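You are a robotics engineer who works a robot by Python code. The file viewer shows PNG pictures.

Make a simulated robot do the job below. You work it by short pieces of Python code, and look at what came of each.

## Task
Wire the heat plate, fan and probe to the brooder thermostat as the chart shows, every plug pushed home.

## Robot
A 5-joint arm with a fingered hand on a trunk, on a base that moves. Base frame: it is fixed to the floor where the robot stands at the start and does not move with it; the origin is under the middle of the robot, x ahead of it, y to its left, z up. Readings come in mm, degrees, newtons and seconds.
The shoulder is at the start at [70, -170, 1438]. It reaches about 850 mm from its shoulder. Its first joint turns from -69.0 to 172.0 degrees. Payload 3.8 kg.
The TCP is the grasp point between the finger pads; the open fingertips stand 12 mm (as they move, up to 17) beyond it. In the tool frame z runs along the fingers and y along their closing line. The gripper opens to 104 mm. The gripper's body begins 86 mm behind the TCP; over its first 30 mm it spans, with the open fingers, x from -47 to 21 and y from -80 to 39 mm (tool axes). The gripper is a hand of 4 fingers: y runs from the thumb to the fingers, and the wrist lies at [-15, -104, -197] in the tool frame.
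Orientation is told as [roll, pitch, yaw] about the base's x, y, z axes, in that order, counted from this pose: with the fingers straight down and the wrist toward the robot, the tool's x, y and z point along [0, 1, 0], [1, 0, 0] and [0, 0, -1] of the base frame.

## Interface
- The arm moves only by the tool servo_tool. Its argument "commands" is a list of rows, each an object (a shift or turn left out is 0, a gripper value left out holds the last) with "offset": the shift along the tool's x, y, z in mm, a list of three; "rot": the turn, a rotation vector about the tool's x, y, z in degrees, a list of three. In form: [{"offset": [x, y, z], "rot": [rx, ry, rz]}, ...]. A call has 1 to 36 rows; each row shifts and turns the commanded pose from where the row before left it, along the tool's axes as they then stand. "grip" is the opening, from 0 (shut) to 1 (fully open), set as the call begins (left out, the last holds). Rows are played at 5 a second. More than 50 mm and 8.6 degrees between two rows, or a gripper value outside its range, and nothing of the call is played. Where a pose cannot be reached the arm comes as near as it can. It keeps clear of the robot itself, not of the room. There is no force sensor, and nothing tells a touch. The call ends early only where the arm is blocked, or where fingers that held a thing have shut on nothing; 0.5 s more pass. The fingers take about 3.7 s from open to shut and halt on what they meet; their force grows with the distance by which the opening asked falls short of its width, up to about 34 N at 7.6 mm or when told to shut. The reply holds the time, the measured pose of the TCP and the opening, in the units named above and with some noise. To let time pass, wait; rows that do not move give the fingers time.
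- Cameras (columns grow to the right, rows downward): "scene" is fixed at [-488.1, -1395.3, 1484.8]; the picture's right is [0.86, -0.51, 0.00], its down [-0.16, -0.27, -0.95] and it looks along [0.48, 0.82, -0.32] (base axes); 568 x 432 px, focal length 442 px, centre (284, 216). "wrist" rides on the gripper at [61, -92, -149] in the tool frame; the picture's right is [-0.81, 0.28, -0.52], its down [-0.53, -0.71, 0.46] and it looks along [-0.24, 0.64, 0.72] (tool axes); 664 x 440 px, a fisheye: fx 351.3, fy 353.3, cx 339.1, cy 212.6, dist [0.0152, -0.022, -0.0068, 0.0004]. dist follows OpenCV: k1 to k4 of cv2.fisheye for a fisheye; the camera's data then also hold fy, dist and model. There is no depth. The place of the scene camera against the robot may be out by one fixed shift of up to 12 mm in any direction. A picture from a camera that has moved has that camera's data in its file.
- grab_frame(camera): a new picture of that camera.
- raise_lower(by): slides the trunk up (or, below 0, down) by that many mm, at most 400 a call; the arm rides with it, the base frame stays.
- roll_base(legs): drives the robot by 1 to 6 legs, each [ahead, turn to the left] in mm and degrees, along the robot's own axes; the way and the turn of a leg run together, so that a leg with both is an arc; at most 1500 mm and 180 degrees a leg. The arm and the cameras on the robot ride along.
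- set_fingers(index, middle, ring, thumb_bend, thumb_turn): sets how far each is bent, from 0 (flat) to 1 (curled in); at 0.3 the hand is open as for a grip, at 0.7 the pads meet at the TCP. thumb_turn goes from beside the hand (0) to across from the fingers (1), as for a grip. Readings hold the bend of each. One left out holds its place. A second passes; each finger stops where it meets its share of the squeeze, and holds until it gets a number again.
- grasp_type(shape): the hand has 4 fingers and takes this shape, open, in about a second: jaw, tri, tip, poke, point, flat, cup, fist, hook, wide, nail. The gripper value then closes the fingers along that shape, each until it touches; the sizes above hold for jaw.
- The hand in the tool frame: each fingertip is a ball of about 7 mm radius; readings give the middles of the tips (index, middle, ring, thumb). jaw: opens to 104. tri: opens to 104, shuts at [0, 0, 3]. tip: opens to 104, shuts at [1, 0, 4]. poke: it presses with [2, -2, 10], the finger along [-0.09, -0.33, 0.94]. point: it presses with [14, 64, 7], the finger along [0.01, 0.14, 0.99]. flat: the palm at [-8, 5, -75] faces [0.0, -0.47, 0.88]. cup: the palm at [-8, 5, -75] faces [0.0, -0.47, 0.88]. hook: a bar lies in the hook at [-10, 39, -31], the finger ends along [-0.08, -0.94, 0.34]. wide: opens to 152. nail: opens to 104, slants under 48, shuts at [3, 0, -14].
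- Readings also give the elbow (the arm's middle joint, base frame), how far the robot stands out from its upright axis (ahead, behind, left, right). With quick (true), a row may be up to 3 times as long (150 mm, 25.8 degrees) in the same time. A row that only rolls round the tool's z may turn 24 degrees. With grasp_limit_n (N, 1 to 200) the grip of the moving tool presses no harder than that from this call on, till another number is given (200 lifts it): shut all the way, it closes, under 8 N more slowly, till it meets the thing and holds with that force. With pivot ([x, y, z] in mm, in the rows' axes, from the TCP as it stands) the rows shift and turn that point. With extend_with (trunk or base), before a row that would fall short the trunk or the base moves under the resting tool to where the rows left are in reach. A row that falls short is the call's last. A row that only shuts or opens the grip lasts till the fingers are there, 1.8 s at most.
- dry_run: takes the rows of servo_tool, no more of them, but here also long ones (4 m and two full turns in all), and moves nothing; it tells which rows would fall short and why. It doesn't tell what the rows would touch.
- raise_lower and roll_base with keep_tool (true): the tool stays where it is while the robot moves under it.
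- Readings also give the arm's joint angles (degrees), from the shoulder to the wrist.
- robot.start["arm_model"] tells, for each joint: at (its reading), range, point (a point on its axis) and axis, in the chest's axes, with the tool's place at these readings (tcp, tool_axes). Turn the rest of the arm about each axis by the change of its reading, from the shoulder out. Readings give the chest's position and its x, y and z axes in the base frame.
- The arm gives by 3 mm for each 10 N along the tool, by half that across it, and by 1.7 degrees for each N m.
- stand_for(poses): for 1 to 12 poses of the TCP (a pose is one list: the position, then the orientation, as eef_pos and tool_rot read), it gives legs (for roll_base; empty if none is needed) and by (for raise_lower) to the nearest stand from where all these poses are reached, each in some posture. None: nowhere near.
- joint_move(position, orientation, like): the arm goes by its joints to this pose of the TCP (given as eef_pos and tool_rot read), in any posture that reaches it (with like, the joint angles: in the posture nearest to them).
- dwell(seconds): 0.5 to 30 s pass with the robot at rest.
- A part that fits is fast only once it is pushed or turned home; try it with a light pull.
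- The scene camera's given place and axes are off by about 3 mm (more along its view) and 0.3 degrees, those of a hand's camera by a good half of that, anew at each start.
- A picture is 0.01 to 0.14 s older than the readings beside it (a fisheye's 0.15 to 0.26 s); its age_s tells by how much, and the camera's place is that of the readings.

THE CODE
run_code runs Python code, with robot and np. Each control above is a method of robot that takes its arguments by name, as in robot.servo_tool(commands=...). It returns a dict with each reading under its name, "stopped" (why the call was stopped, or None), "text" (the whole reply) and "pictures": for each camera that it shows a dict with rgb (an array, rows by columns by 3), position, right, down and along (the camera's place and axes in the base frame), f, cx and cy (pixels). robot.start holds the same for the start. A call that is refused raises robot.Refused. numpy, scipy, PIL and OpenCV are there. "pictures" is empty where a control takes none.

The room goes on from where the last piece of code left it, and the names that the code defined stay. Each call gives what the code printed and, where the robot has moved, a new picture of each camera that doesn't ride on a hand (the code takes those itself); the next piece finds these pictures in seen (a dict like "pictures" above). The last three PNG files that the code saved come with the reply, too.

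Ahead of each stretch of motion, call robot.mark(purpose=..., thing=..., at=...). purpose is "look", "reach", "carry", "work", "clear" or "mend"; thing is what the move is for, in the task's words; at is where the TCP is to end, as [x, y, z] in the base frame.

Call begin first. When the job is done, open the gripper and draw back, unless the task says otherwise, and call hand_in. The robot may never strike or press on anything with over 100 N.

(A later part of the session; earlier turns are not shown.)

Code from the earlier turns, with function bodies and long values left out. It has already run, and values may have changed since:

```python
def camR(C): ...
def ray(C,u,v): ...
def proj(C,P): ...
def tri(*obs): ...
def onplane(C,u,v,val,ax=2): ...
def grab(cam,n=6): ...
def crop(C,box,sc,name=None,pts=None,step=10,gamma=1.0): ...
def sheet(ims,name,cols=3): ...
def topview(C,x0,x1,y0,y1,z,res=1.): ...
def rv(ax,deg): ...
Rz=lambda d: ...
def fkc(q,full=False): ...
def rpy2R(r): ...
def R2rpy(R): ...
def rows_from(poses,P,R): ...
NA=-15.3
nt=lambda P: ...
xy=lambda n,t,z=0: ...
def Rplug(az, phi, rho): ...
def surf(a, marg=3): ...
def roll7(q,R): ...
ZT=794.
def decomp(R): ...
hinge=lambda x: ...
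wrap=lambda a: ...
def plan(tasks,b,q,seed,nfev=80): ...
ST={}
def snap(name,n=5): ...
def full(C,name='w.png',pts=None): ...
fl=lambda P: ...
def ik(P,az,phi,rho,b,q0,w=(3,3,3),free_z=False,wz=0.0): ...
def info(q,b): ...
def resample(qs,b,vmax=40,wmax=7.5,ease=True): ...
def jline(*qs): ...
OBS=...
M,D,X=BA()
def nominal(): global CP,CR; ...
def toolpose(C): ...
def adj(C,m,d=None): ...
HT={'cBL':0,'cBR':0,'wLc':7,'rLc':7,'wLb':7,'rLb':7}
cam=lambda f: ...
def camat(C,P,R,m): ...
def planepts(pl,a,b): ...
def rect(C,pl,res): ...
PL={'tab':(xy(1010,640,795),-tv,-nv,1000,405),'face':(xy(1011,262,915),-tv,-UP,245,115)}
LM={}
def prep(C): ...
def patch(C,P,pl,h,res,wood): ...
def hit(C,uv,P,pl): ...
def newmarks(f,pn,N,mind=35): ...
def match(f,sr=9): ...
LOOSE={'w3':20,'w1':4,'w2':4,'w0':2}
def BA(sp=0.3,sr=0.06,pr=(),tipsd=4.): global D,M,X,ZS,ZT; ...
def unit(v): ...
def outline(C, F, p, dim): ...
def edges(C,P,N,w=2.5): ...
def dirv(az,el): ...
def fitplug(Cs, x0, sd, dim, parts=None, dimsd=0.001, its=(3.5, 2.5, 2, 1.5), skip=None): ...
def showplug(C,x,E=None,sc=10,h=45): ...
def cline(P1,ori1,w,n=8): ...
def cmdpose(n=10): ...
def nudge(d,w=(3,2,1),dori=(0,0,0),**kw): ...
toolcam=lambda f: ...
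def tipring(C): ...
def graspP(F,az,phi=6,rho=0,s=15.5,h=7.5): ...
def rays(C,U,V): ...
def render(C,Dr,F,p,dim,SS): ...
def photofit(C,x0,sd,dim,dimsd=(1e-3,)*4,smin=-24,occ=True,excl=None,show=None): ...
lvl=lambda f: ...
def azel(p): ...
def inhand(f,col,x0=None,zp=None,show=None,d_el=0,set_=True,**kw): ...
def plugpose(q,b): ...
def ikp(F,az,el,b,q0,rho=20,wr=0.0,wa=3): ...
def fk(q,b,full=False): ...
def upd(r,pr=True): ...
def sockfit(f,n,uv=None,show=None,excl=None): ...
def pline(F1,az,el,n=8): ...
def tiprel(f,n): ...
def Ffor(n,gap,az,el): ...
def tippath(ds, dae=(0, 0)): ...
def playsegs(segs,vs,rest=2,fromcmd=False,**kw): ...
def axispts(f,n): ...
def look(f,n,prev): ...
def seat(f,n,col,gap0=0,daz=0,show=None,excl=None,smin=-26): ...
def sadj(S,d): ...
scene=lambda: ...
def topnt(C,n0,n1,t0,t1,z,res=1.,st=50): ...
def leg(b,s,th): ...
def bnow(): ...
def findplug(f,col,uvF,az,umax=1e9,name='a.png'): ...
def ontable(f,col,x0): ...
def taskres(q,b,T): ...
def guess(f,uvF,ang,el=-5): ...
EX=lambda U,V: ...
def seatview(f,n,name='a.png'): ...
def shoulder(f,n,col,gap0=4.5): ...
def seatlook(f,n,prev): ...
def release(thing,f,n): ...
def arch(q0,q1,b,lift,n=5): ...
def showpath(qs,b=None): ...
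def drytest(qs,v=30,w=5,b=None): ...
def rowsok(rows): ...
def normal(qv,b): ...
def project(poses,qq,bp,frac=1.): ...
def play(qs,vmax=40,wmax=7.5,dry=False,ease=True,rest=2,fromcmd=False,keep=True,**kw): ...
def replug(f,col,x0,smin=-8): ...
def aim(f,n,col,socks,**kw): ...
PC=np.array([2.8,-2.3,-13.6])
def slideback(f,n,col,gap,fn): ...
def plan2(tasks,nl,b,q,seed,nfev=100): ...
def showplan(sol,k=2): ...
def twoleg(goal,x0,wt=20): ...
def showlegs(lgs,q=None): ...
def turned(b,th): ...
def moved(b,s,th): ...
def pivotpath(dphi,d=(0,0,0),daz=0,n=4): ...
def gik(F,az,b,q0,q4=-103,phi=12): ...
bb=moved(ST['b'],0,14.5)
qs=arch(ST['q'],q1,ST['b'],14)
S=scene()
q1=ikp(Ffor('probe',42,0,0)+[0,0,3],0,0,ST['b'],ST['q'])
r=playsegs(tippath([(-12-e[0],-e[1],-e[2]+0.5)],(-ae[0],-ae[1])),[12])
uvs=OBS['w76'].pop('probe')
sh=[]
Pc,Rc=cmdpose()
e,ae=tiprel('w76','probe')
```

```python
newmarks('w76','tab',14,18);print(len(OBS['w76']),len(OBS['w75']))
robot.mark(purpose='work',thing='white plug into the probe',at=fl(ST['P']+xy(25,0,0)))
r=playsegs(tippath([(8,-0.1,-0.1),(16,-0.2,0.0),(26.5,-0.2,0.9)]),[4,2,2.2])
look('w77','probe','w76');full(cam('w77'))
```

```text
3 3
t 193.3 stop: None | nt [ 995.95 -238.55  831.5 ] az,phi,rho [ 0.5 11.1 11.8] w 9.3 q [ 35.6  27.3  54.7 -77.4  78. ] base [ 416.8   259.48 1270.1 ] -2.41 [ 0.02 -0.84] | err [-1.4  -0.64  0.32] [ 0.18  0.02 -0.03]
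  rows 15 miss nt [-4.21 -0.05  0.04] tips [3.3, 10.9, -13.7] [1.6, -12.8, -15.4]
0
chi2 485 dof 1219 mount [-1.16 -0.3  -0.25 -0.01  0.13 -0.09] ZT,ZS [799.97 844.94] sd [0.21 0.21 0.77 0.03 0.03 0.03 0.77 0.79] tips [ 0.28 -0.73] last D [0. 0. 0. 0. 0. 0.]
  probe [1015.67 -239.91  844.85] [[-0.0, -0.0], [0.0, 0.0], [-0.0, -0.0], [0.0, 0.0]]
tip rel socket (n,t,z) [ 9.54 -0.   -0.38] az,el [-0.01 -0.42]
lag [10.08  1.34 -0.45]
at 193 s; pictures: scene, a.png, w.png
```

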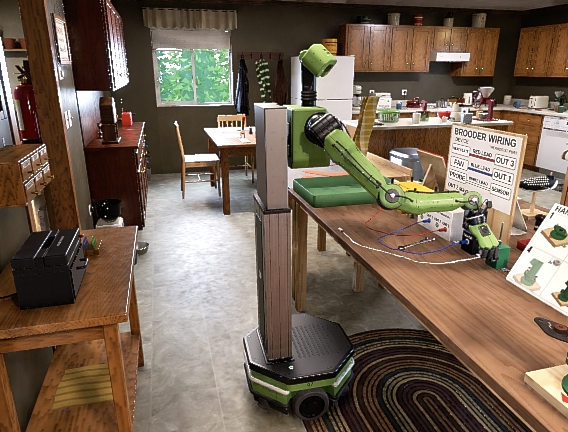

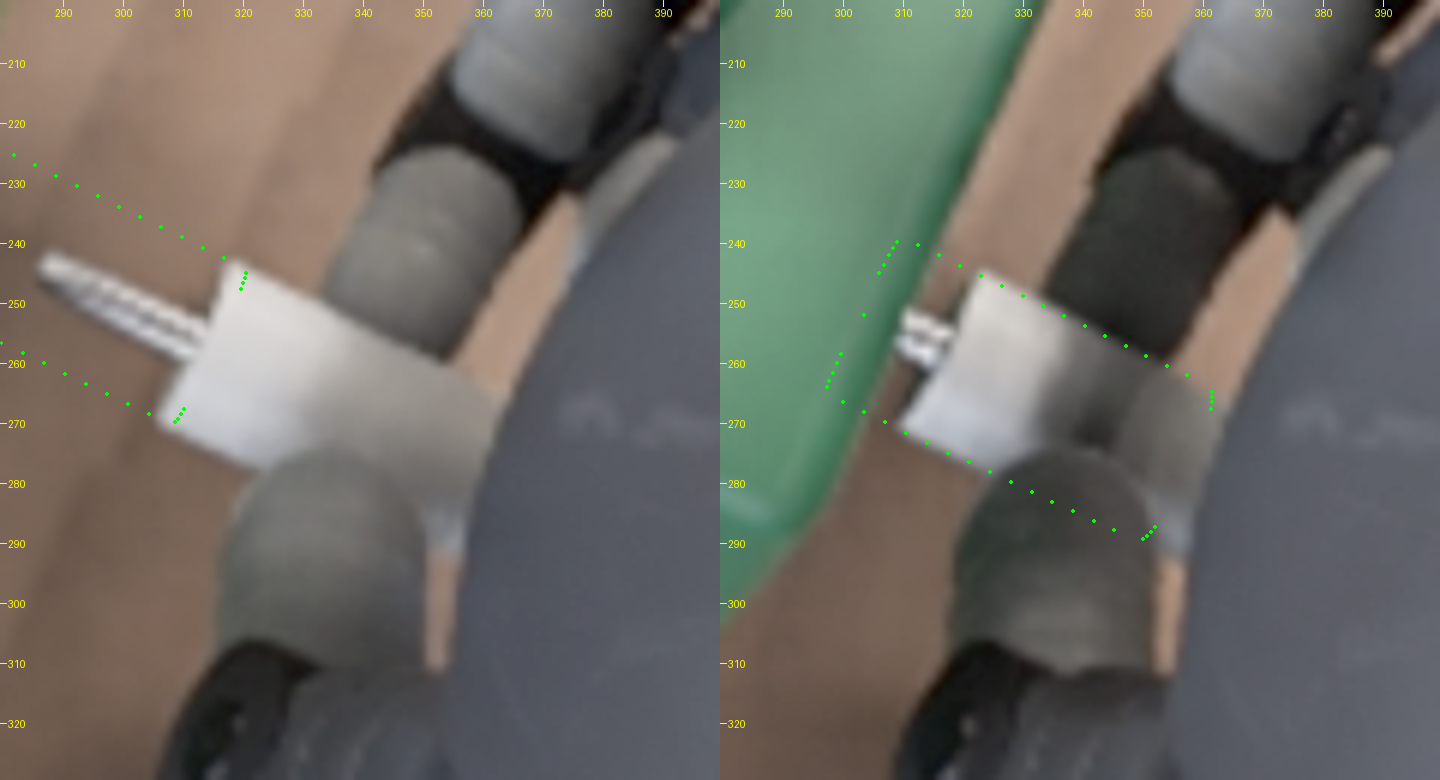

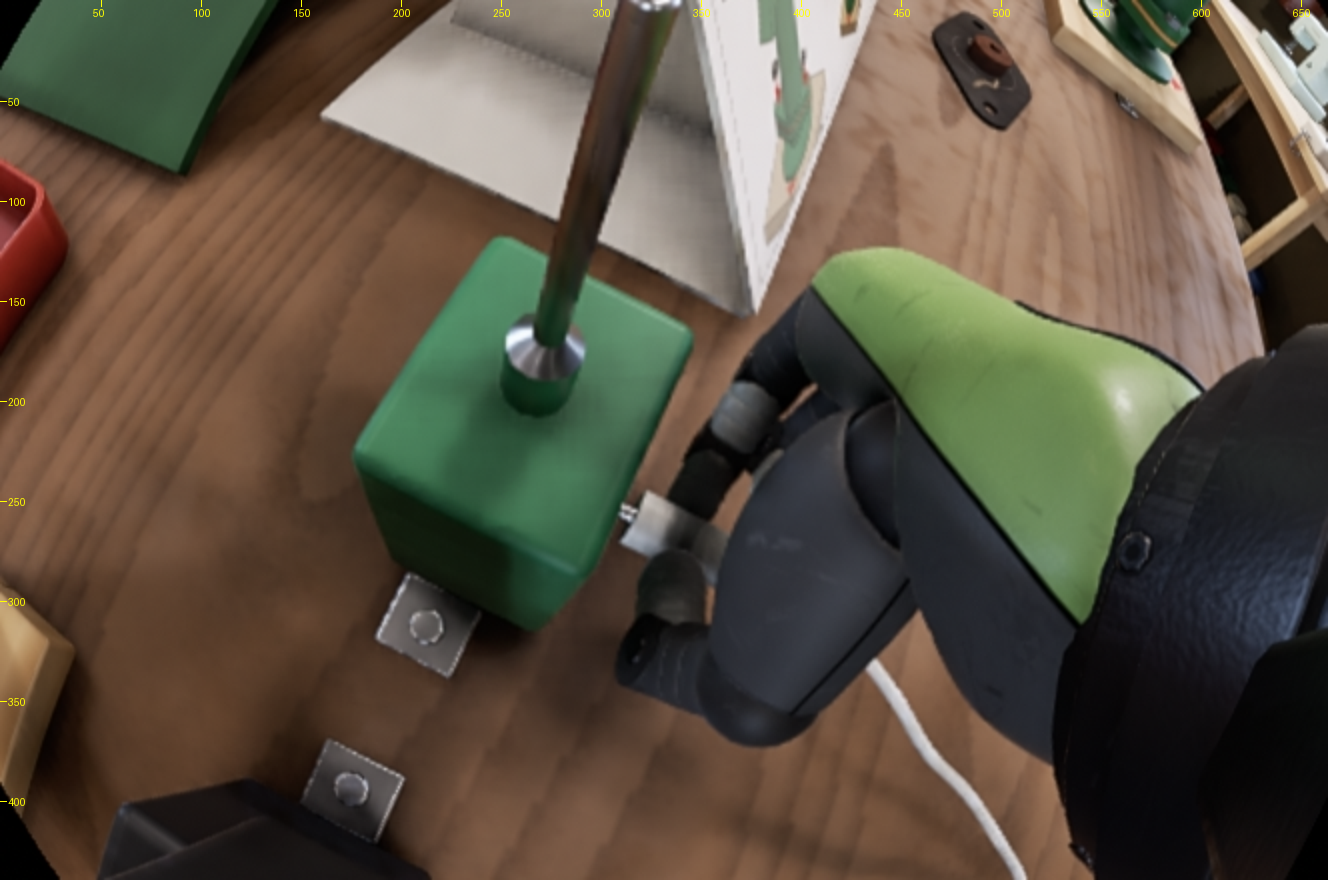

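```python
robot.mark(purpose='work',thing='white plug into the probe',at=fl(ST['P']+xy(-20,0,0)))
LAG0=np.array([3.2,1.9,-1.5])
slideback('w77','probe','w',7.0,'w78')
```

```text
shift [-27.49  -0.41  -1.19]
t 194.4 stop: None | nt [ 997.41 -236.7   832.4 ] az,phi,rho [ 0.6 11.1 11.5] w 23.5 q [ 35.3  27.3  55.3 -77.7  78. ] base [ 417.02  259.44 1270.2 ] -2.37 [ 0.01 -0.8 ] | err [ 0.71 -0.5   1.09] [-0.05 -0.01 -0.08]
  rows 3 miss nt [3.46 2.1  1.5 ] tips [2.5, 19.4, -13.6] [2.4, -18.9, -14.4]
t 195.6 stop: None | nt [ 972.03 -236.39  830.9 ] az,phi,rho [ 0.6 11.   9. ] w 23.4 q [ 28.7  28.7  65.1 -80.9  80.1] base [ 417.    259.53 1270.2 ] -2.39 [ 0.01 -0.79] | err [0.41 0.39 0.1 ] [-0.03  0.11 -0.04]
  rows 5 miss nt [ 0.1   1.14 -0.85] tips [2.3, 19.3, -13.5] [3.0, -18.4, -14.9]
0
chi2 485 dof 1219 mount [-1.16 -0.3  -0.25 -0.01  0.13 -0.09] ZT,ZS [799.97 844.94] sd [0.21 0.21 0.77 0.03 0.03 0.03 0.77 0.79] tips [ 0.28 -0.73] last D [0. 0. 0. 0. 0. 0.]
pinch rel [-43.81   3.29  -0.18]
at 196 s; pictures: scene, a.png
```

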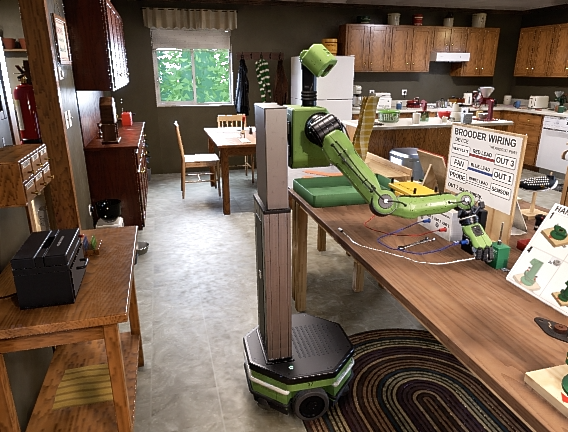

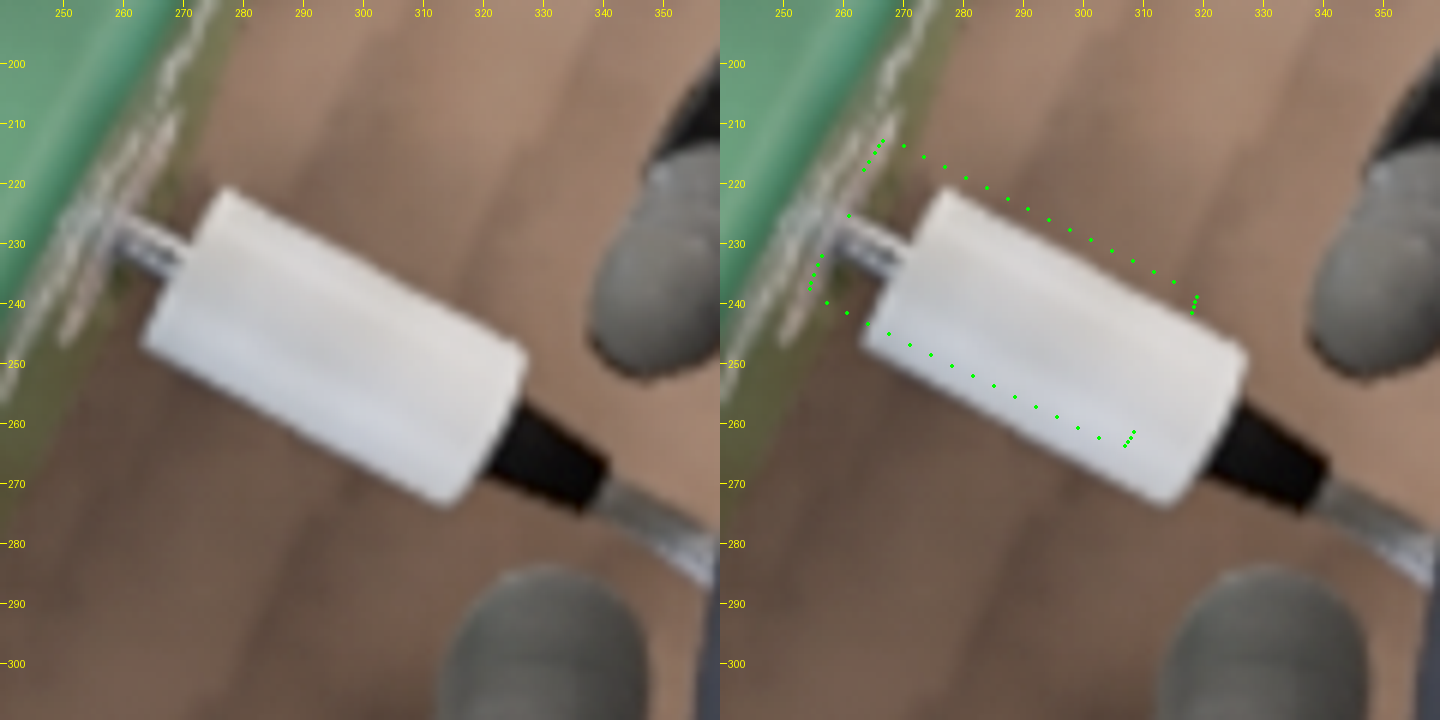

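```python
def ringobs(f,n,uv): OBS.setdefault(f,{})[n]=tuple(uv)
ringobs('w76','probe',(262.5,232.1));ringobs('w78','probe',(259.5,227.7))
PL['feet']=(xy(1100,-100,803),PL['tab'][1],PL['tab'][2],250,120)
for k,uv in enumerate([(131,284),(96,365)]):
    P=onplane(cam('w75'),*uv,803);n=f'feet{k}';LM[n]={'P':P,'pl':'feet','ref':'w75','uv':uv};OBS['w75'][n]=uv;HT[n]=3;print(nt(P))
for f in ('w76','w77','w78'): print(match(f))
BA(pr=['probe','feet0','feet1']);seatview('w78','probe')
for f in ('w76','w77','w78'): print(f,D[f],'pinch rel',nt(cam(f)['Pt']+cam(f)['Rt']@PC-X['probe']))
Pc,Rc=cmdpose();print('lag',nt(Pc-cam('w78')['Pt']))
```

```text
[1047.13 -198.04  803.  ]
[1045.83 -146.44  803.  ]
2
1
2
chi2 494 dof 1233 mount [-1.15 -0.28 -0.14 -0.01  0.13 -0.09] ZT,ZS [799.87 844.84] sd [0.21 0.19 0.76 0.03 0.03 0.02 0.76 0.77] tips [ 0.37 -0.75] last D [-0.46 -1.12  0.28 -0.01  0.01 -0.  ]
  feet0 [1047.27 -198.    802.86] [[-0.2, 0.2], [0.1, -0.1], [-0.0, 0.1], [0.1, -0.1]]
  feet1 [1045.89 -146.8   802.86] [[0.1, -0.2], [-0.1, 0.1], [-0.0, 0.1]]
  probe [1015.69 -239.86  844.77] [[-0.0, -0.0], [0.0, 0.0], [-0.0, -0.0], [0.0, 0.0], [-0.0, -0.0], [-0.0, -0.0]]
w76 [ 0.11  0.01  0.21  0.01 -0.   -0.01] pinch rel [-41.76   1.19   0.87]
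w77 [ 0.05  0.21 -0.02  0.   -0.    0.01] pinch rel [-19.71   1.13   0.21]
w78 [-0.46 -1.12  0.28 -0.01  0.01 -0.  ] pinch rel [-43.97   2.04   0.18]
lag [ 6.43  0.15 -1.14]
at 196 s; pictures: scene, a.png
```

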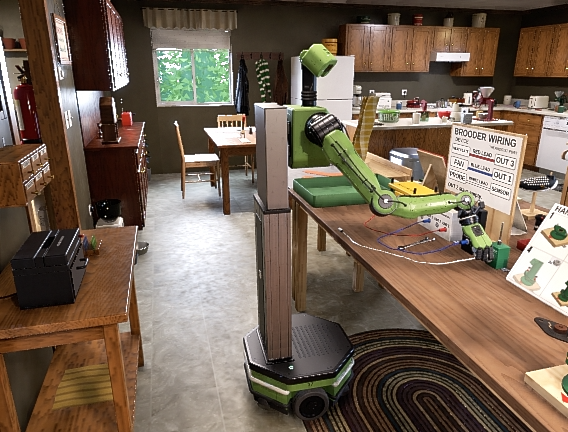

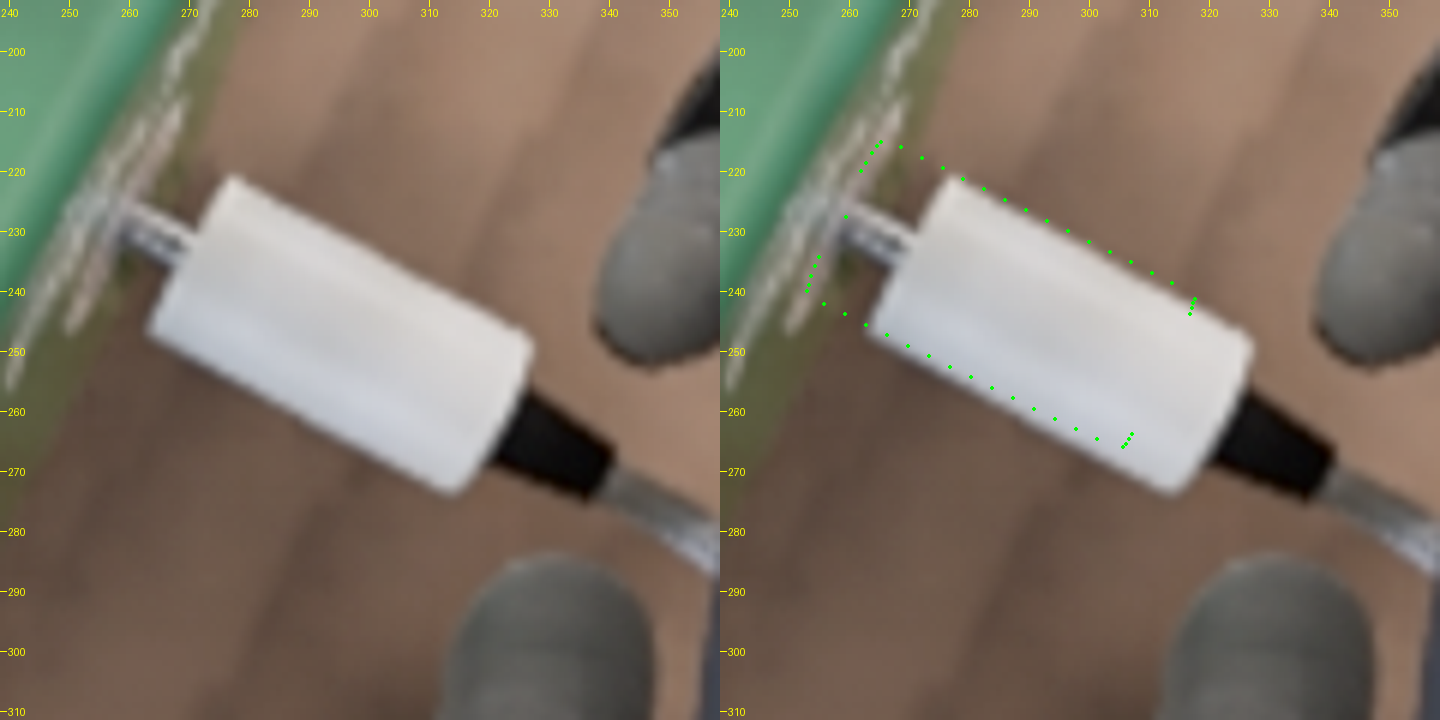

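```python
robot.mark(purpose='work',thing='white plug into the probe',at=fl(ST['P']+xy(10,-1.5,0)))
r=playsegs(tippath([(4.3,-0.9,0.3)]),[5],rest=0)
r=upd(robot.servo_tool(commands=[{'offset':[0,0,0]}],grip=0,grasp_limit_n=13));print(r['fingertips'])
lag=seatlook('w79','probe','w78')
```

```text
t 196.1 stop: None | nt [ 975.43 -236.7   829.6 ] az,phi,rho [ 0.7 11.   9.3] w 23.4 q [ 29.6  28.5  63.5 -80.1  79.7] base [ 417.22  259.49 1270.2 ] -2.39 [ 0.01 -0.78] | err [0.12 0.91 0.1 ] [-0.01  0.13 -0.06]
  rows 1 miss nt [-0.9   0.5  -1.61] tips [2.3, 19.3, -13.5] [3.0, -18.4, -14.9]
t 198.0 stop: None | nt [ 975.31 -238.91  831.3 ] az,phi,rho [ 0.7 11.   9.3] w 2.6 q [ 29.6  28.6  63.6 -80.2  79.8] base [ 416.87  259.6  1270.2 ] -2.4 [ 0.  -0.8] | err [ 0.17 -0.43  0.7 ] [0.07 0.17 0.09]
[[3.1, 4.6, -14.2], [-9.2, -4.6, -53.7], [-24.9, -6.9, -61.4], [2.7, -10.9, -15.8]]
2
chi2 510 dof 1237 mount [-1.21 -0.29 -0.11 -0.    0.12 -0.1 ] ZT,ZS [799.84 844.81] sd [0.21 0.19 0.75 0.03 0.03 0.02 0.75 0.77] tips [ 0.34 -0.79] last D [-0.96  0.16 -0.14  0.    0.02  0.  ]
lag [ 8.05  0.03 -1.26] pinch rel [-41.07   1.03   0.12]
at 198 s; pictures: scene, a.png
```

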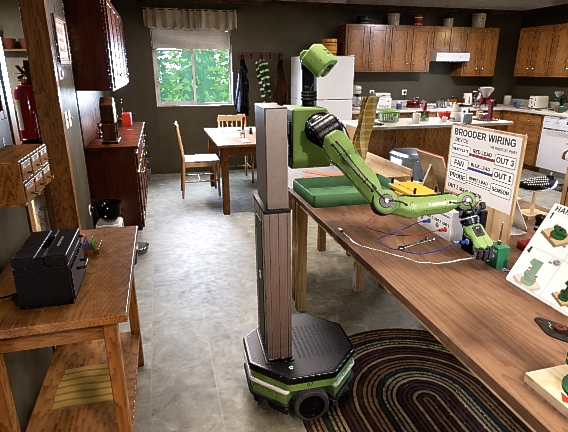

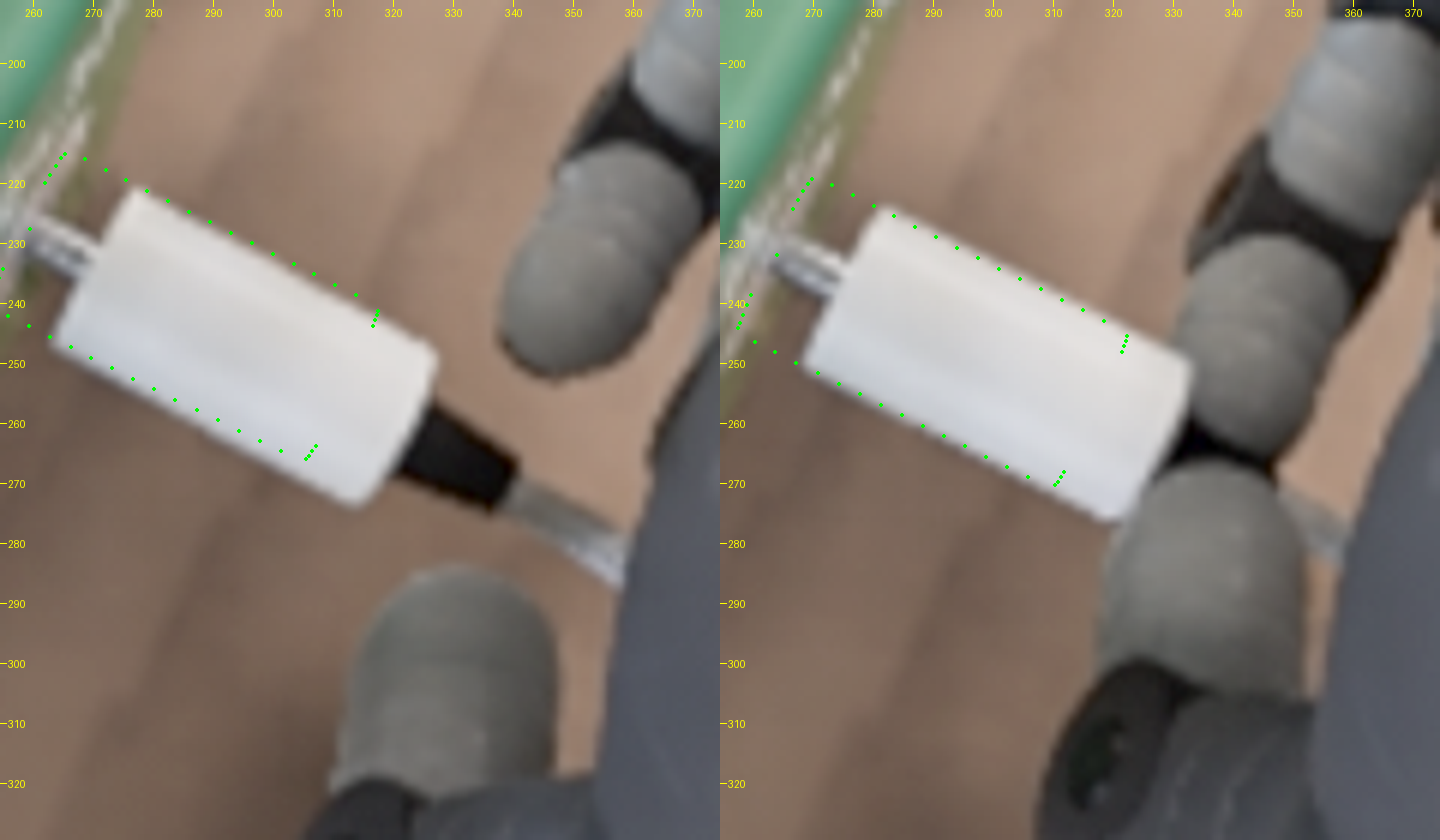

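```python
r=playsegs(tippath([(17.5,-0.8,3.8)]),[2.5])
lag=seatlook('w80','probe','w79')
```

```text
t 200.2 stop: None | nt [ 982.22 -239.92  830.9 ] az,phi,rho [-0.2 10.4 11. ] w 0.0 q [ 33.5  27.9  57.7 -79.2  78.7] base [ 412.92  259.66 1270.8 ] -2.44 [ 0.05 -0.97] | err [-0.38 -0.17 -0.87] [ 0.04  0.11 -0.04]
  rows 10 miss nt [-10.59  -0.6   -4.23] tips [5.2, 6.2, -13.1] [0.4, -10.1, -16.1]
2
chi2 519 dof 1241 mount [-1.23 -0.22  0.01 -0.    0.12 -0.11] ZT,ZS [799.73 844.69] sd [0.21 0.19 0.75 0.03 0.03 0.02 0.75 0.76] tips [ 0.4  -0.78] last D [-0.3  -0.75 -0.01 -0.01  0.01 -0.02]
lag [16.79  1.64  2.05] pinch rel [-32.75  -1.1    0.8 ]
at 200 s; pictures: scene, a.png
```

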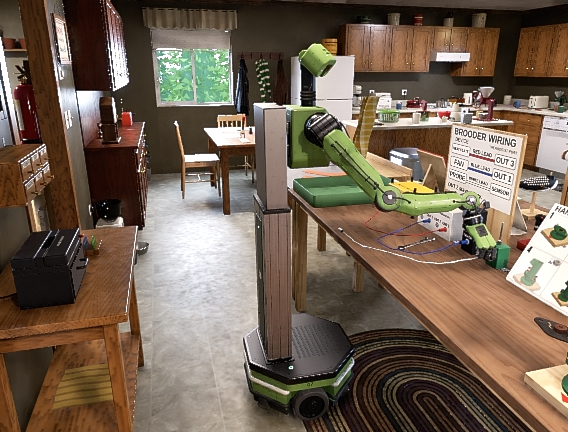

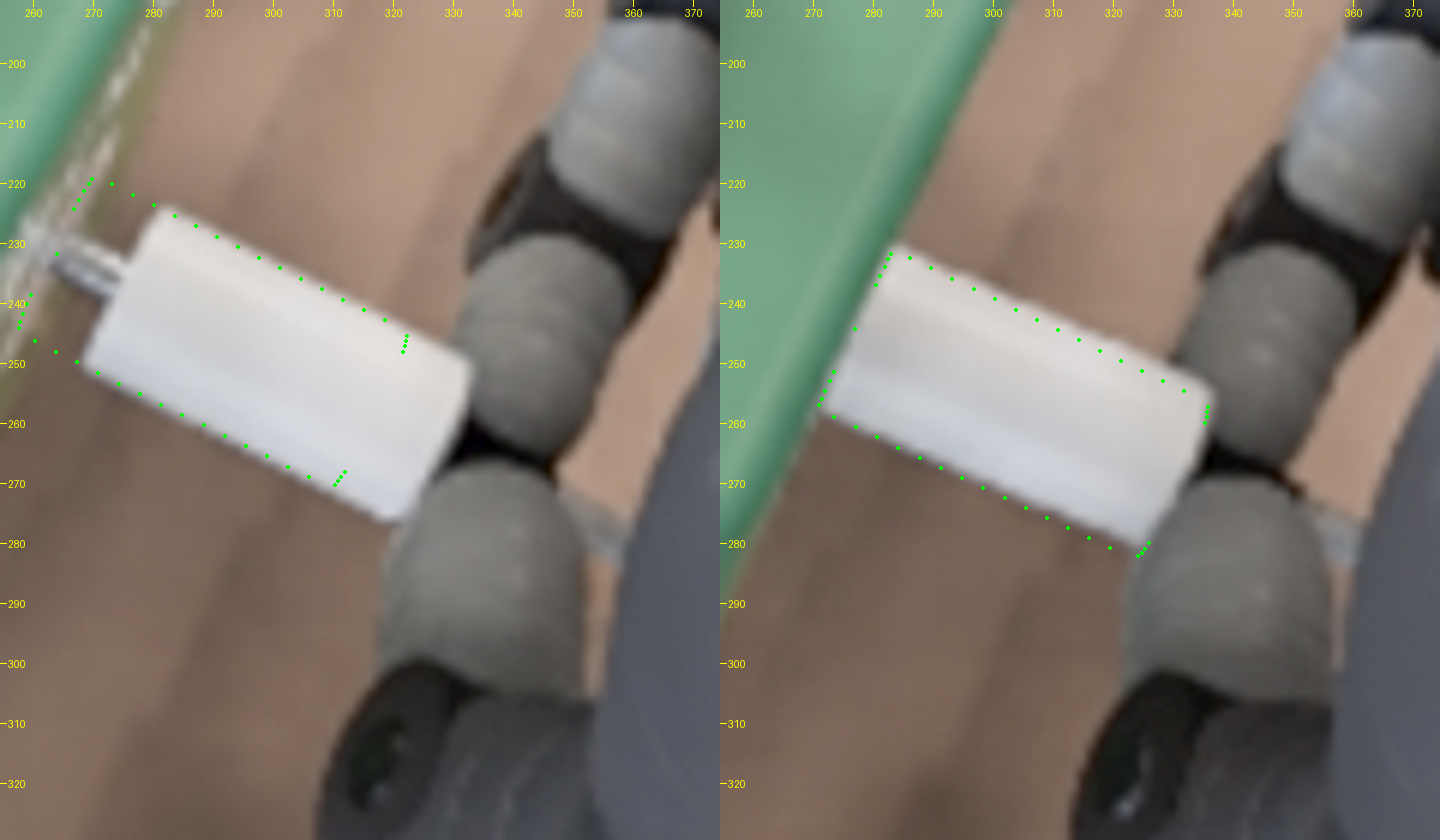

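```python
robot.mark(purpose='work',thing='light pull on the white plug in the probe',at=fl(ST['P']+xy(-3,0,0)))
r=playsegs(tippath([(-15.0,-0.5,-3.6)]),[4])
lag=seatlook('w81','probe','w80')
```

```text
t 201.5 stop: None | nt [ 981.02 -239.32  830.7 ] az,phi,rho [ 0.7 11.2  9.5] w 0.0 q [ 30.6  28.6  62.1 -79.6  79.6] base [ 417.81  258.82 1271.  ] -2.3 [ 0.01 -0.75] | err [ 1.43  1.31 -1.19] [0.05 0.06 0.16]
  rows 6 miss nt [13.8   1.45  3.43] tips [5.1, 4.6, -12.8] [2.9, -10.1, -16.4]
2
chi2 526 dof 1245 mount [-1.23 -0.22  0.02 -0.    0.12 -0.11] ZT,ZS [799.72 844.68] sd [0.21 0.19 0.75 0.03 0.03 0.02 0.75 0.76] tips [ 0.41 -0.78] last D [ 0.06  0.09  0.22  0.01 -0.01 -0.  ]
lag [ 3.88 -0.38 -1.27] pinch rel [-34.76   0.1    0.27]
at 202 s; pictures: scene, a.png
```

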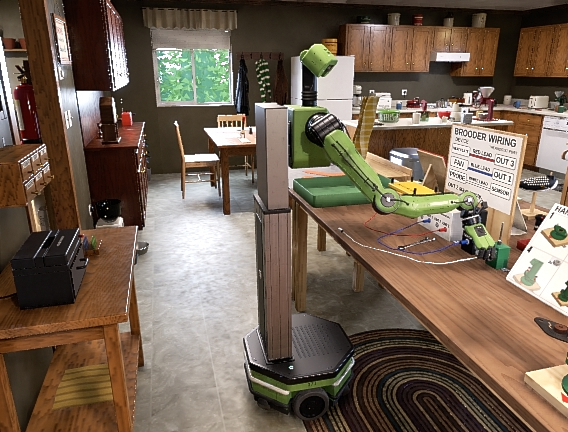

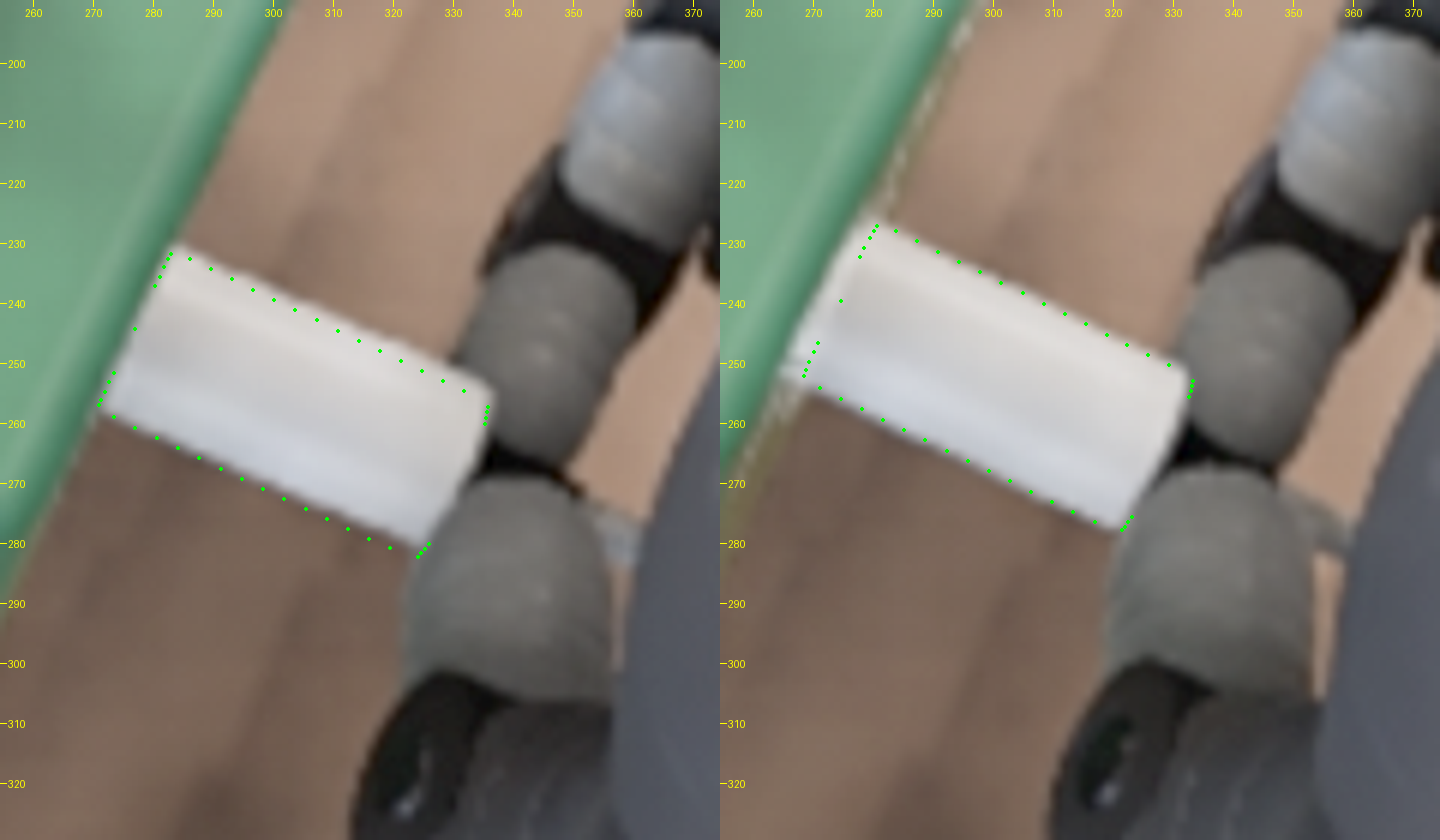

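```python
release('white plug in the probe','w82','probe');full(cam('w82'))
S=scene();topnt(S,560,1100,-600,600,ZT+3,1.).save('t.png')
```

```text
t 202.6 stop: None | nt [ 977.06 -239.99  831.5 ] az,phi,rho [ 0.6 11.1  9.5] w 26.5 q [ 30.5  28.6  62.3 -79.8  79.5] base [ 418.29  260.09 1270.7 ] -2.41 [ 0.01 -0.8 ] | err [-1.95  0.92 -0.62] [0.07 0.05 0.09]
t 204.5 stop: None | nt [ 945.28 -233.75  875.6 ] az,phi,rho [ 0.9 11.3  4.8] w 26.3 q [ 22.6  32.   81.8 -91.   81.6] base [ 418.32  260.   1270.7 ] -2.39 [ 0.01 -0.8 ] | err [ 0.24 -0.6  -0.48] [-0.1  -0.05 -0.02]
  rows 9 miss nt [ 3.23 -0.68 -0.87] tips [2.1, 20.3, -12.7] [2.7, -21.5, -14.8]
2
chi2 537 dof 1249 mount [-1.24 -0.27 -0.28 -0.    0.12 -0.1 ] ZT,ZS [800.   844.97] sd [0.21 0.18 0.73 0.03 0.03 0.02 0.74 0.75] tips [ 0.15 -0.71] last D [ 0.2   0.5   0.05  0.02 -0.02  0.  ]
at 205 s; pictures: scene, a.png, w.png, t.png
```

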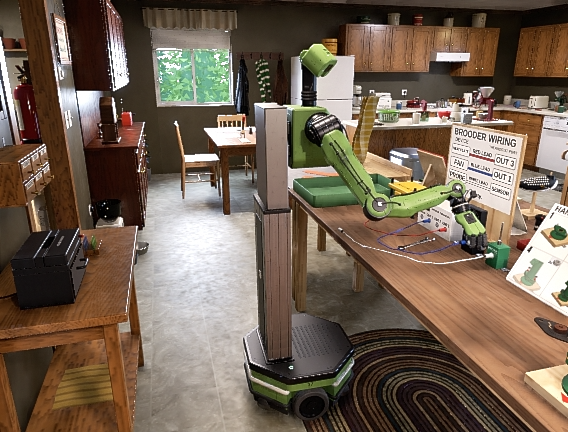

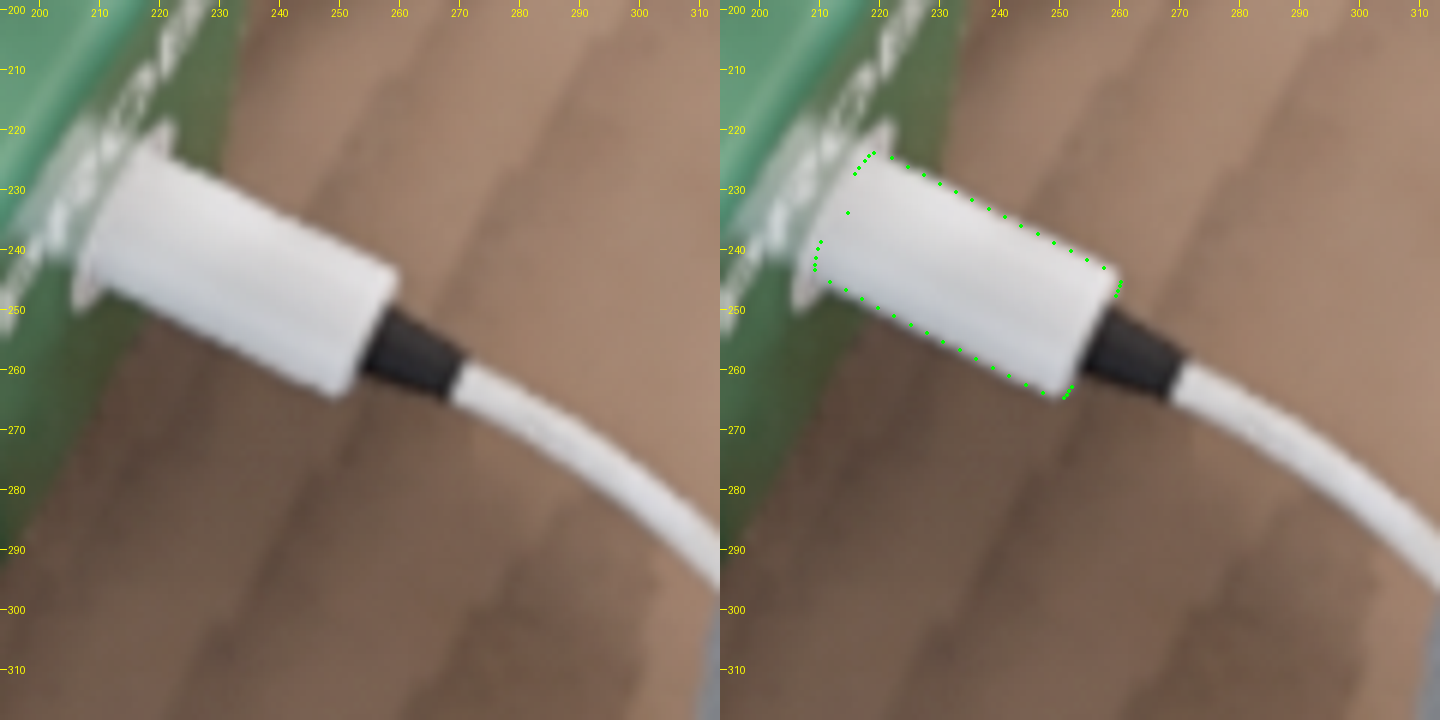

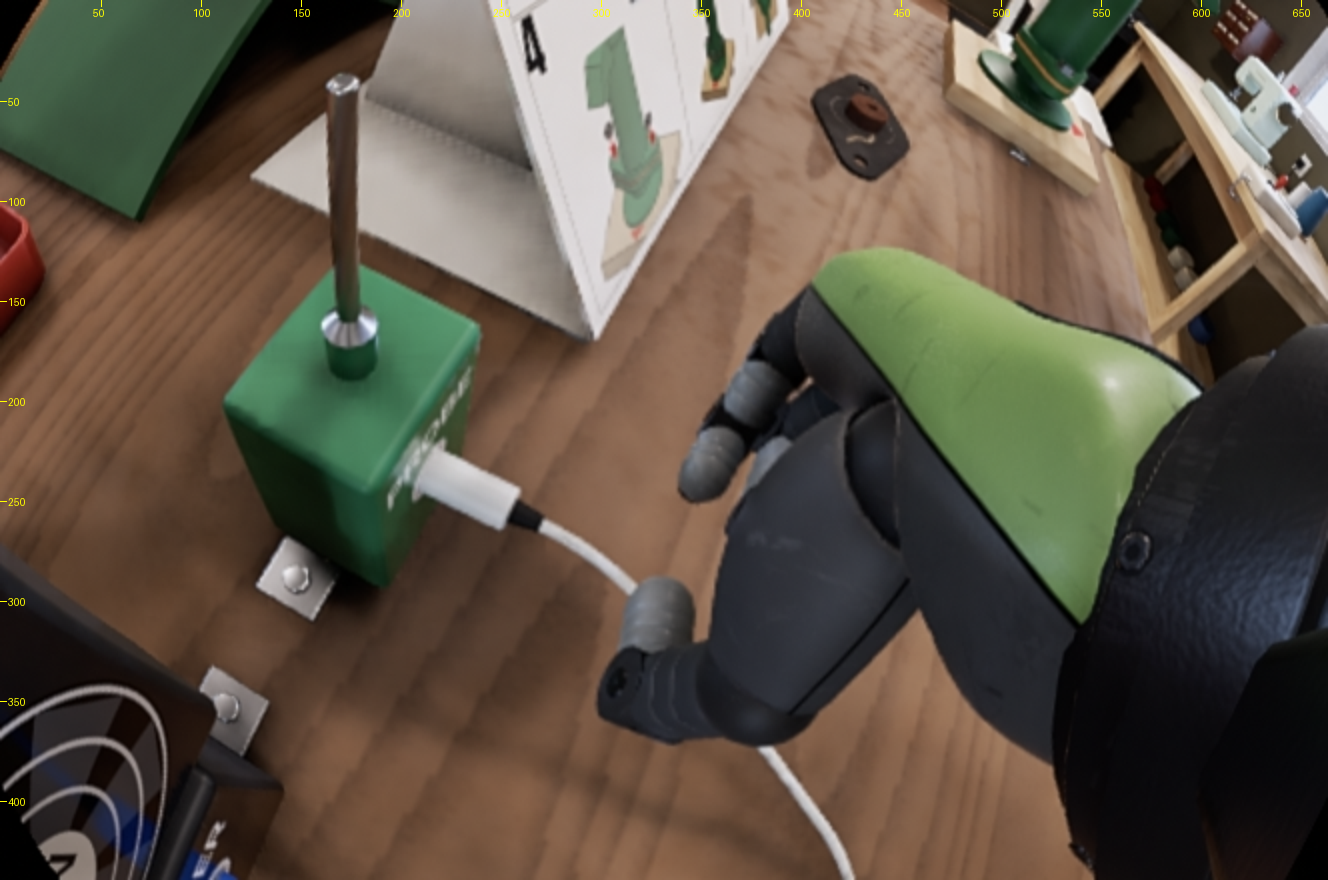

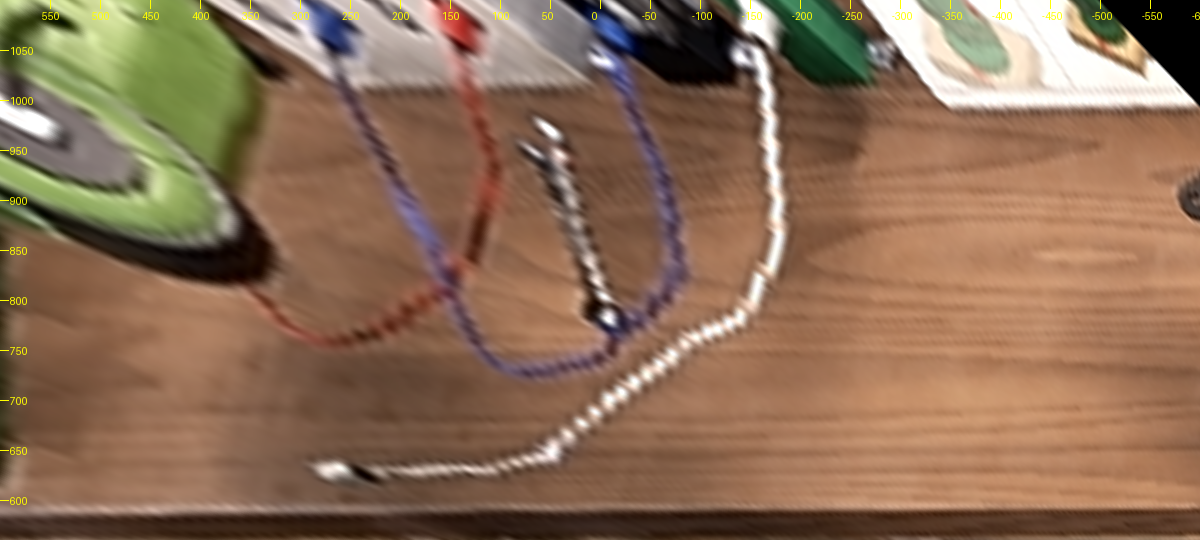

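```python
u=proj(S,xy(622,251,807));crop(S,(u[0]-20,u[1]-15,u[0]+30,u[1]+30),16,'b.png',pts=proj(S,np.array([xy(622.4,t_,807) for t_ in (279,265,251,237,228,200,150)])))
tasksC=[('wL','g',622,243,90,12),('sens','i',990,225,0,11)]
for nl in ([1,1],[1,0],[2,1]):
    print(nl);oC=showplan([plan2(tasksC,nl,bnow(),ST['q'],s,80) for s in range(14)],3)
```

```text
[1, 1]
[16.6, 16.6, 16.6, 16.6, 16.6, 16.6, 16.6, 16.6, 16.6, 16.6, 16.6, 16.6, 16.6, 16.6]
16.6
  wL [[-315.0, 9.0]] [ 120.  245. 1470.] 7 [  9.  -7.  52. -23.   9.] [90.3 12.4  0.1]
  sens [[220.0, 21.0]] [ 328.  310. 1359.] 28 [ 25.  19.  62. -85. 115.] [ 0.  11.  22.1]
[1, 0]
[106.3, 106.3, 106.3, 106.3, 106.3, 106.3, 106.3, 106.3, 106.3, 106.3, 106.3, 106.3, 106.3, 9614.3]
106.3
  wL [[6.0, 20.0]] [ 440.  258. 1419.] 18 [-48. -12. 101. -14.   9.] [91.4 13.9  0.1]
  sens [] [ 440.  258. 1368.] 18 [ 13.   5.  84. -90. 113.] [ 0.2 10.6 35. ]
9614.3
  wL [[-221.0, 59.0]] [ 247.  160. 1034.] 57 [-99. 147. 173. 206. 202.] [ 97.9  16.  -24.3]
  sens [] [ 247.  160. 1273.] 57 [ 33.  37.  50. -98. 127.] [ 0.2 11.5  7.3]
[2, 1]
[5.9, 5.9, 5.9, 5.9, 5.9, 5.9, 5.9, 5.9, 5.9, 5.9, 5.9, 5.9, 5.9, 8987.0]
5.9
  wL [[-138.0, -11.0], [-87.0, 24.0]] [ 211.  277. 1332.] 11 [-17.  -5. 109. -54.  12.] [90. 12.  0.]
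  sens [[109.0, 17.0]] [ 314.  312. 1334.] 28 [ 28.  20.  62. -88. 114.] [ 0. 11. 22.]
8987.0
  wL [[-42.0, 284.0], [503.0, -252.0]] [ 274.  327. 1073.] 29 [-110.  160.  166.  200.  196.] [ 89.6   8.4 -27.6]
  sens [[39.0, -0.0]] [ 309.  346. 1331.] 29 [ 27.  24.  62. -88. 113.] [ 0. 11. 18.]
at 205 s; pictures: b.png
```

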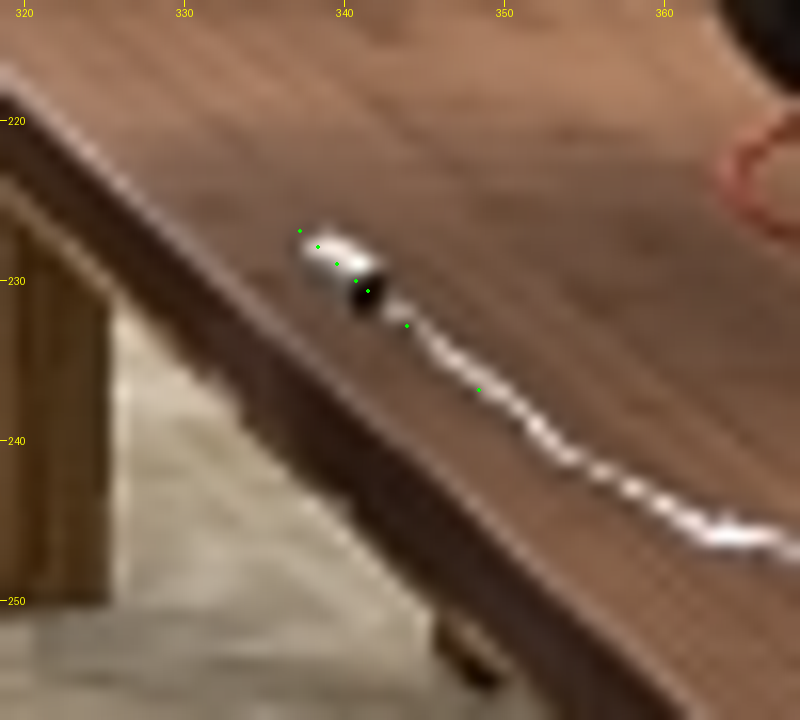

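```python
tasksC=[('wL','g',624,247,90,12),('sens','i',990,225,0,11)]
oC=showplan([plan2(tasksC,[2,1],bnow(),ST['q'],s,80) for s in range(4)],1)
lg=oC[0][1];showlegs(lg)
robot.mark(purpose='reach',thing='white lead, left plug',at=fl(xy(624,247,793)))
r=upd(robot.roll_base(legs=[fl(l) for l in lg]))
FwL=xy(624,262,807)
for z in (1271,1300,1330,1360):
    bb=ST['b'].copy();bb[3]=z
    for h in (40,0):
        q=ik(graspP(FwL,NA+90,12,0,15)+[0,0,h],90,12,0,bb,[-17,-5,109,-54,12],(3,2,1));print(z,info(q,bb))
```

```text
[6.1, 6.1, 6.1, 6.1]
6.1
  wL [[-141.0, -12.0], [-88.0, 25.0]] [ 207.  280. 1333.] 11 [-16.  -5. 108. -54.  12.] [90. 12.  0.]
  sens [[113.0, 16.0]] [ 314.  316. 1333.] 27 [ 28.  20.  62. -88. 114.] [ 0.  11.  21.9]
[399. 260.   0.] -5 hand [ 897. -257.  866.]
[364. 264.   0.] -8 hand [ 834. -278.  866.]
[329. 270.   0.] -11 hand [ 771. -295.  866.]
[295. 277.   0.] -14 hand [ 707. -310.  866.]
[273. 281.   0.] -8 hand [ 746. -258.  866.]
[251. 283.   0.] -2 hand [ 779. -202.  866.]
[229. 282.   0.] 5 hand [ 806. -143.  866.]
[207. 280.   0.] 11 hand [827. -82. 866.]
t 207.6 stop: None | nt [825.42 -75.68 872.3 ] az,phi,rho [13.8 11.   4.6] w 26.3 q [ 21.6  32.1  84.5 -92.3  82.6] base [ 210.39  284.09 1268.5 ] 10.59 [-0.   -0.04] | err [-0.24 -1.24 -0.  ] [-0.08  0.17  0.11]
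1271 q [-14.17  -6.14 127.79 -75.39  11.1 ] nt [624.   247.57 832.8 ] ori [90.22 12.71  0.25] elbow [251. 155. 937.]
1271 q [-15.92  -5.72 120.92 -66.69  11.15] nt [624.   247.57 792.8 ] ori [90.1  12.31  0.11] elbow [241. 151. 938.]
1300 q [-15.56  -5.85 122.88 -69.03  11.12] nt [624.   247.57 832.8 ] ori [90.13 12.42  0.14] elbow [243. 152. 967.]
1300 q [-16.49  -5.38 115.51 -60.67  11.3 ] nt [624.   247.57 792.8 ] ori [90.02 12.07  0.02] elbow [238. 148. 968.]
1330 q [-16.36  -5.5  117.42 -62.72  11.24] nt [624.   247.57 832.8 ] ori [90.05 12.15  0.05] elbow [239. 149. 997.]
1330 q [-16.53  -5.   109.53 -54.59  11.52] nt [624.   247.57 792.8 ] ori [89.95 11.85 -0.06] elbow [239. 146. 997.]
1360 q [-16.58  -5.13 111.57 -56.6   11.44] nt [624.   247.57 832.8 ] ori [89.97 11.92 -0.03] elbow [ 238.  146. 1028.]
1360 q [-16.04  -4.63 103.1  -48.6   11.77] nt [624.   247.57 792.8 ] ori [89.89 11.67 -0.13] elbow [ 242.  144. 1027.]
at 208 s; pictures: scene
```

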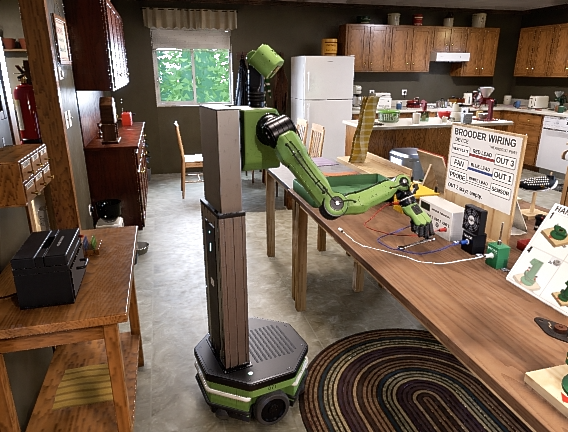

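```python
snap('w83');LOOSE['w83']=20;print(match('w83'));BA();full(cam('w83'),'b.png')
q1=ik(graspP(FwL,NA+90,12,0,15)+[0,0,35],90,12,0,ST['b'],[-15,-6,126,-74,11],(3,2,1))
qs=arch(ST['q'],q1,ST['b'],8);showpath(qs)
r=play(qs,fromcmd=True,keep=False,grip=0.23)
if r:
    snap('w84');LOOSE['w84']=2;print(match('w84'));BA();full(cam('w84'),pts=proj(cam('w84'),FwL))
```

```text
9
chi2 549 dof 1267 mount [-1.23 -0.31 -0.45 -0.01  0.12 -0.1 ] ZT,ZS [800.12 845.09] sd [0.2  0.18 0.73 0.03 0.03 0.02 0.73 0.75] tips [ 0.04 -0.7 ] last D [ 0.98 -0.97 -1.78  0.19 -0.34  0.15]
   q [ 21.6  32.1  84.5 -92.3  82.6] nt [825.42 -75.68 872.3 ] ori [13.71 11.17  4.68] elbow [ 475.  -24. 1012.]
   q [ 17.63  27.19  93.68 -90.04  71.12] nt [818.99  -6.4  869.07] ori [30.22 11.38  4.36] elbow [457.  -1. 990.]
   q [ 12.71  21.27 102.86 -87.25  59.25] nt [798.24  64.95 864.68] ori [46.34 12.27  3.51] elbow [430.  26. 967.]
   q [  6.92  14.61 111.1  -84.13  47.5 ] nt [764.41 129.77 858.53] ori [60.5  13.41  2.36] elbow [394.  58. 946.]
   q [  0.33   7.51 117.99 -80.94  35.68] nt [720.98 183.14 850.2 ] ori [72.32 14.2   1.25] elbow [350.  91. 932.]
   q [ -6.84   0.44 123.38 -77.85  23.58] nt [672.78 222.37 839.79] ori [82.   14.08  0.52] elbow [300. 125. 928.]
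   q [-14.31  -6.12 127.4  -74.86  11.09] nt [624.   247.57 827.92] ori [90.21 12.68  0.24] elbow [250. 155. 934.]
t 211.5 stop: None | nt [623.72 245.9  829.1 ] az,phi,rho [90.1 12.7  0. ] w 24.7 q [-14.4  -6.  128.  -75.2  11.3] base [ 212.33  283.06 1268.  ] 10.59 [ 0.01 -0.  ] | err [-1.5  -0.53 -0.79] [-0.06 -0.12  0.05]
  rows 14 miss nt [-0.28 -1.67  1.18] []
29
chi2 560 dof 1325 mount [-1.23 -0.28 -0.46 -0.02  0.11 -0.1 ] ZT,ZS [800.07 845.06] sd [0.2  0.18 0.72 0.03 0.03 0.02 0.73 0.74] tips [ 0.06 -0.68] last D [ 0.97  0.76 -0.07  0.04  0.05  0.04]
at 212 s; pictures: scene, b.png, w.png
```

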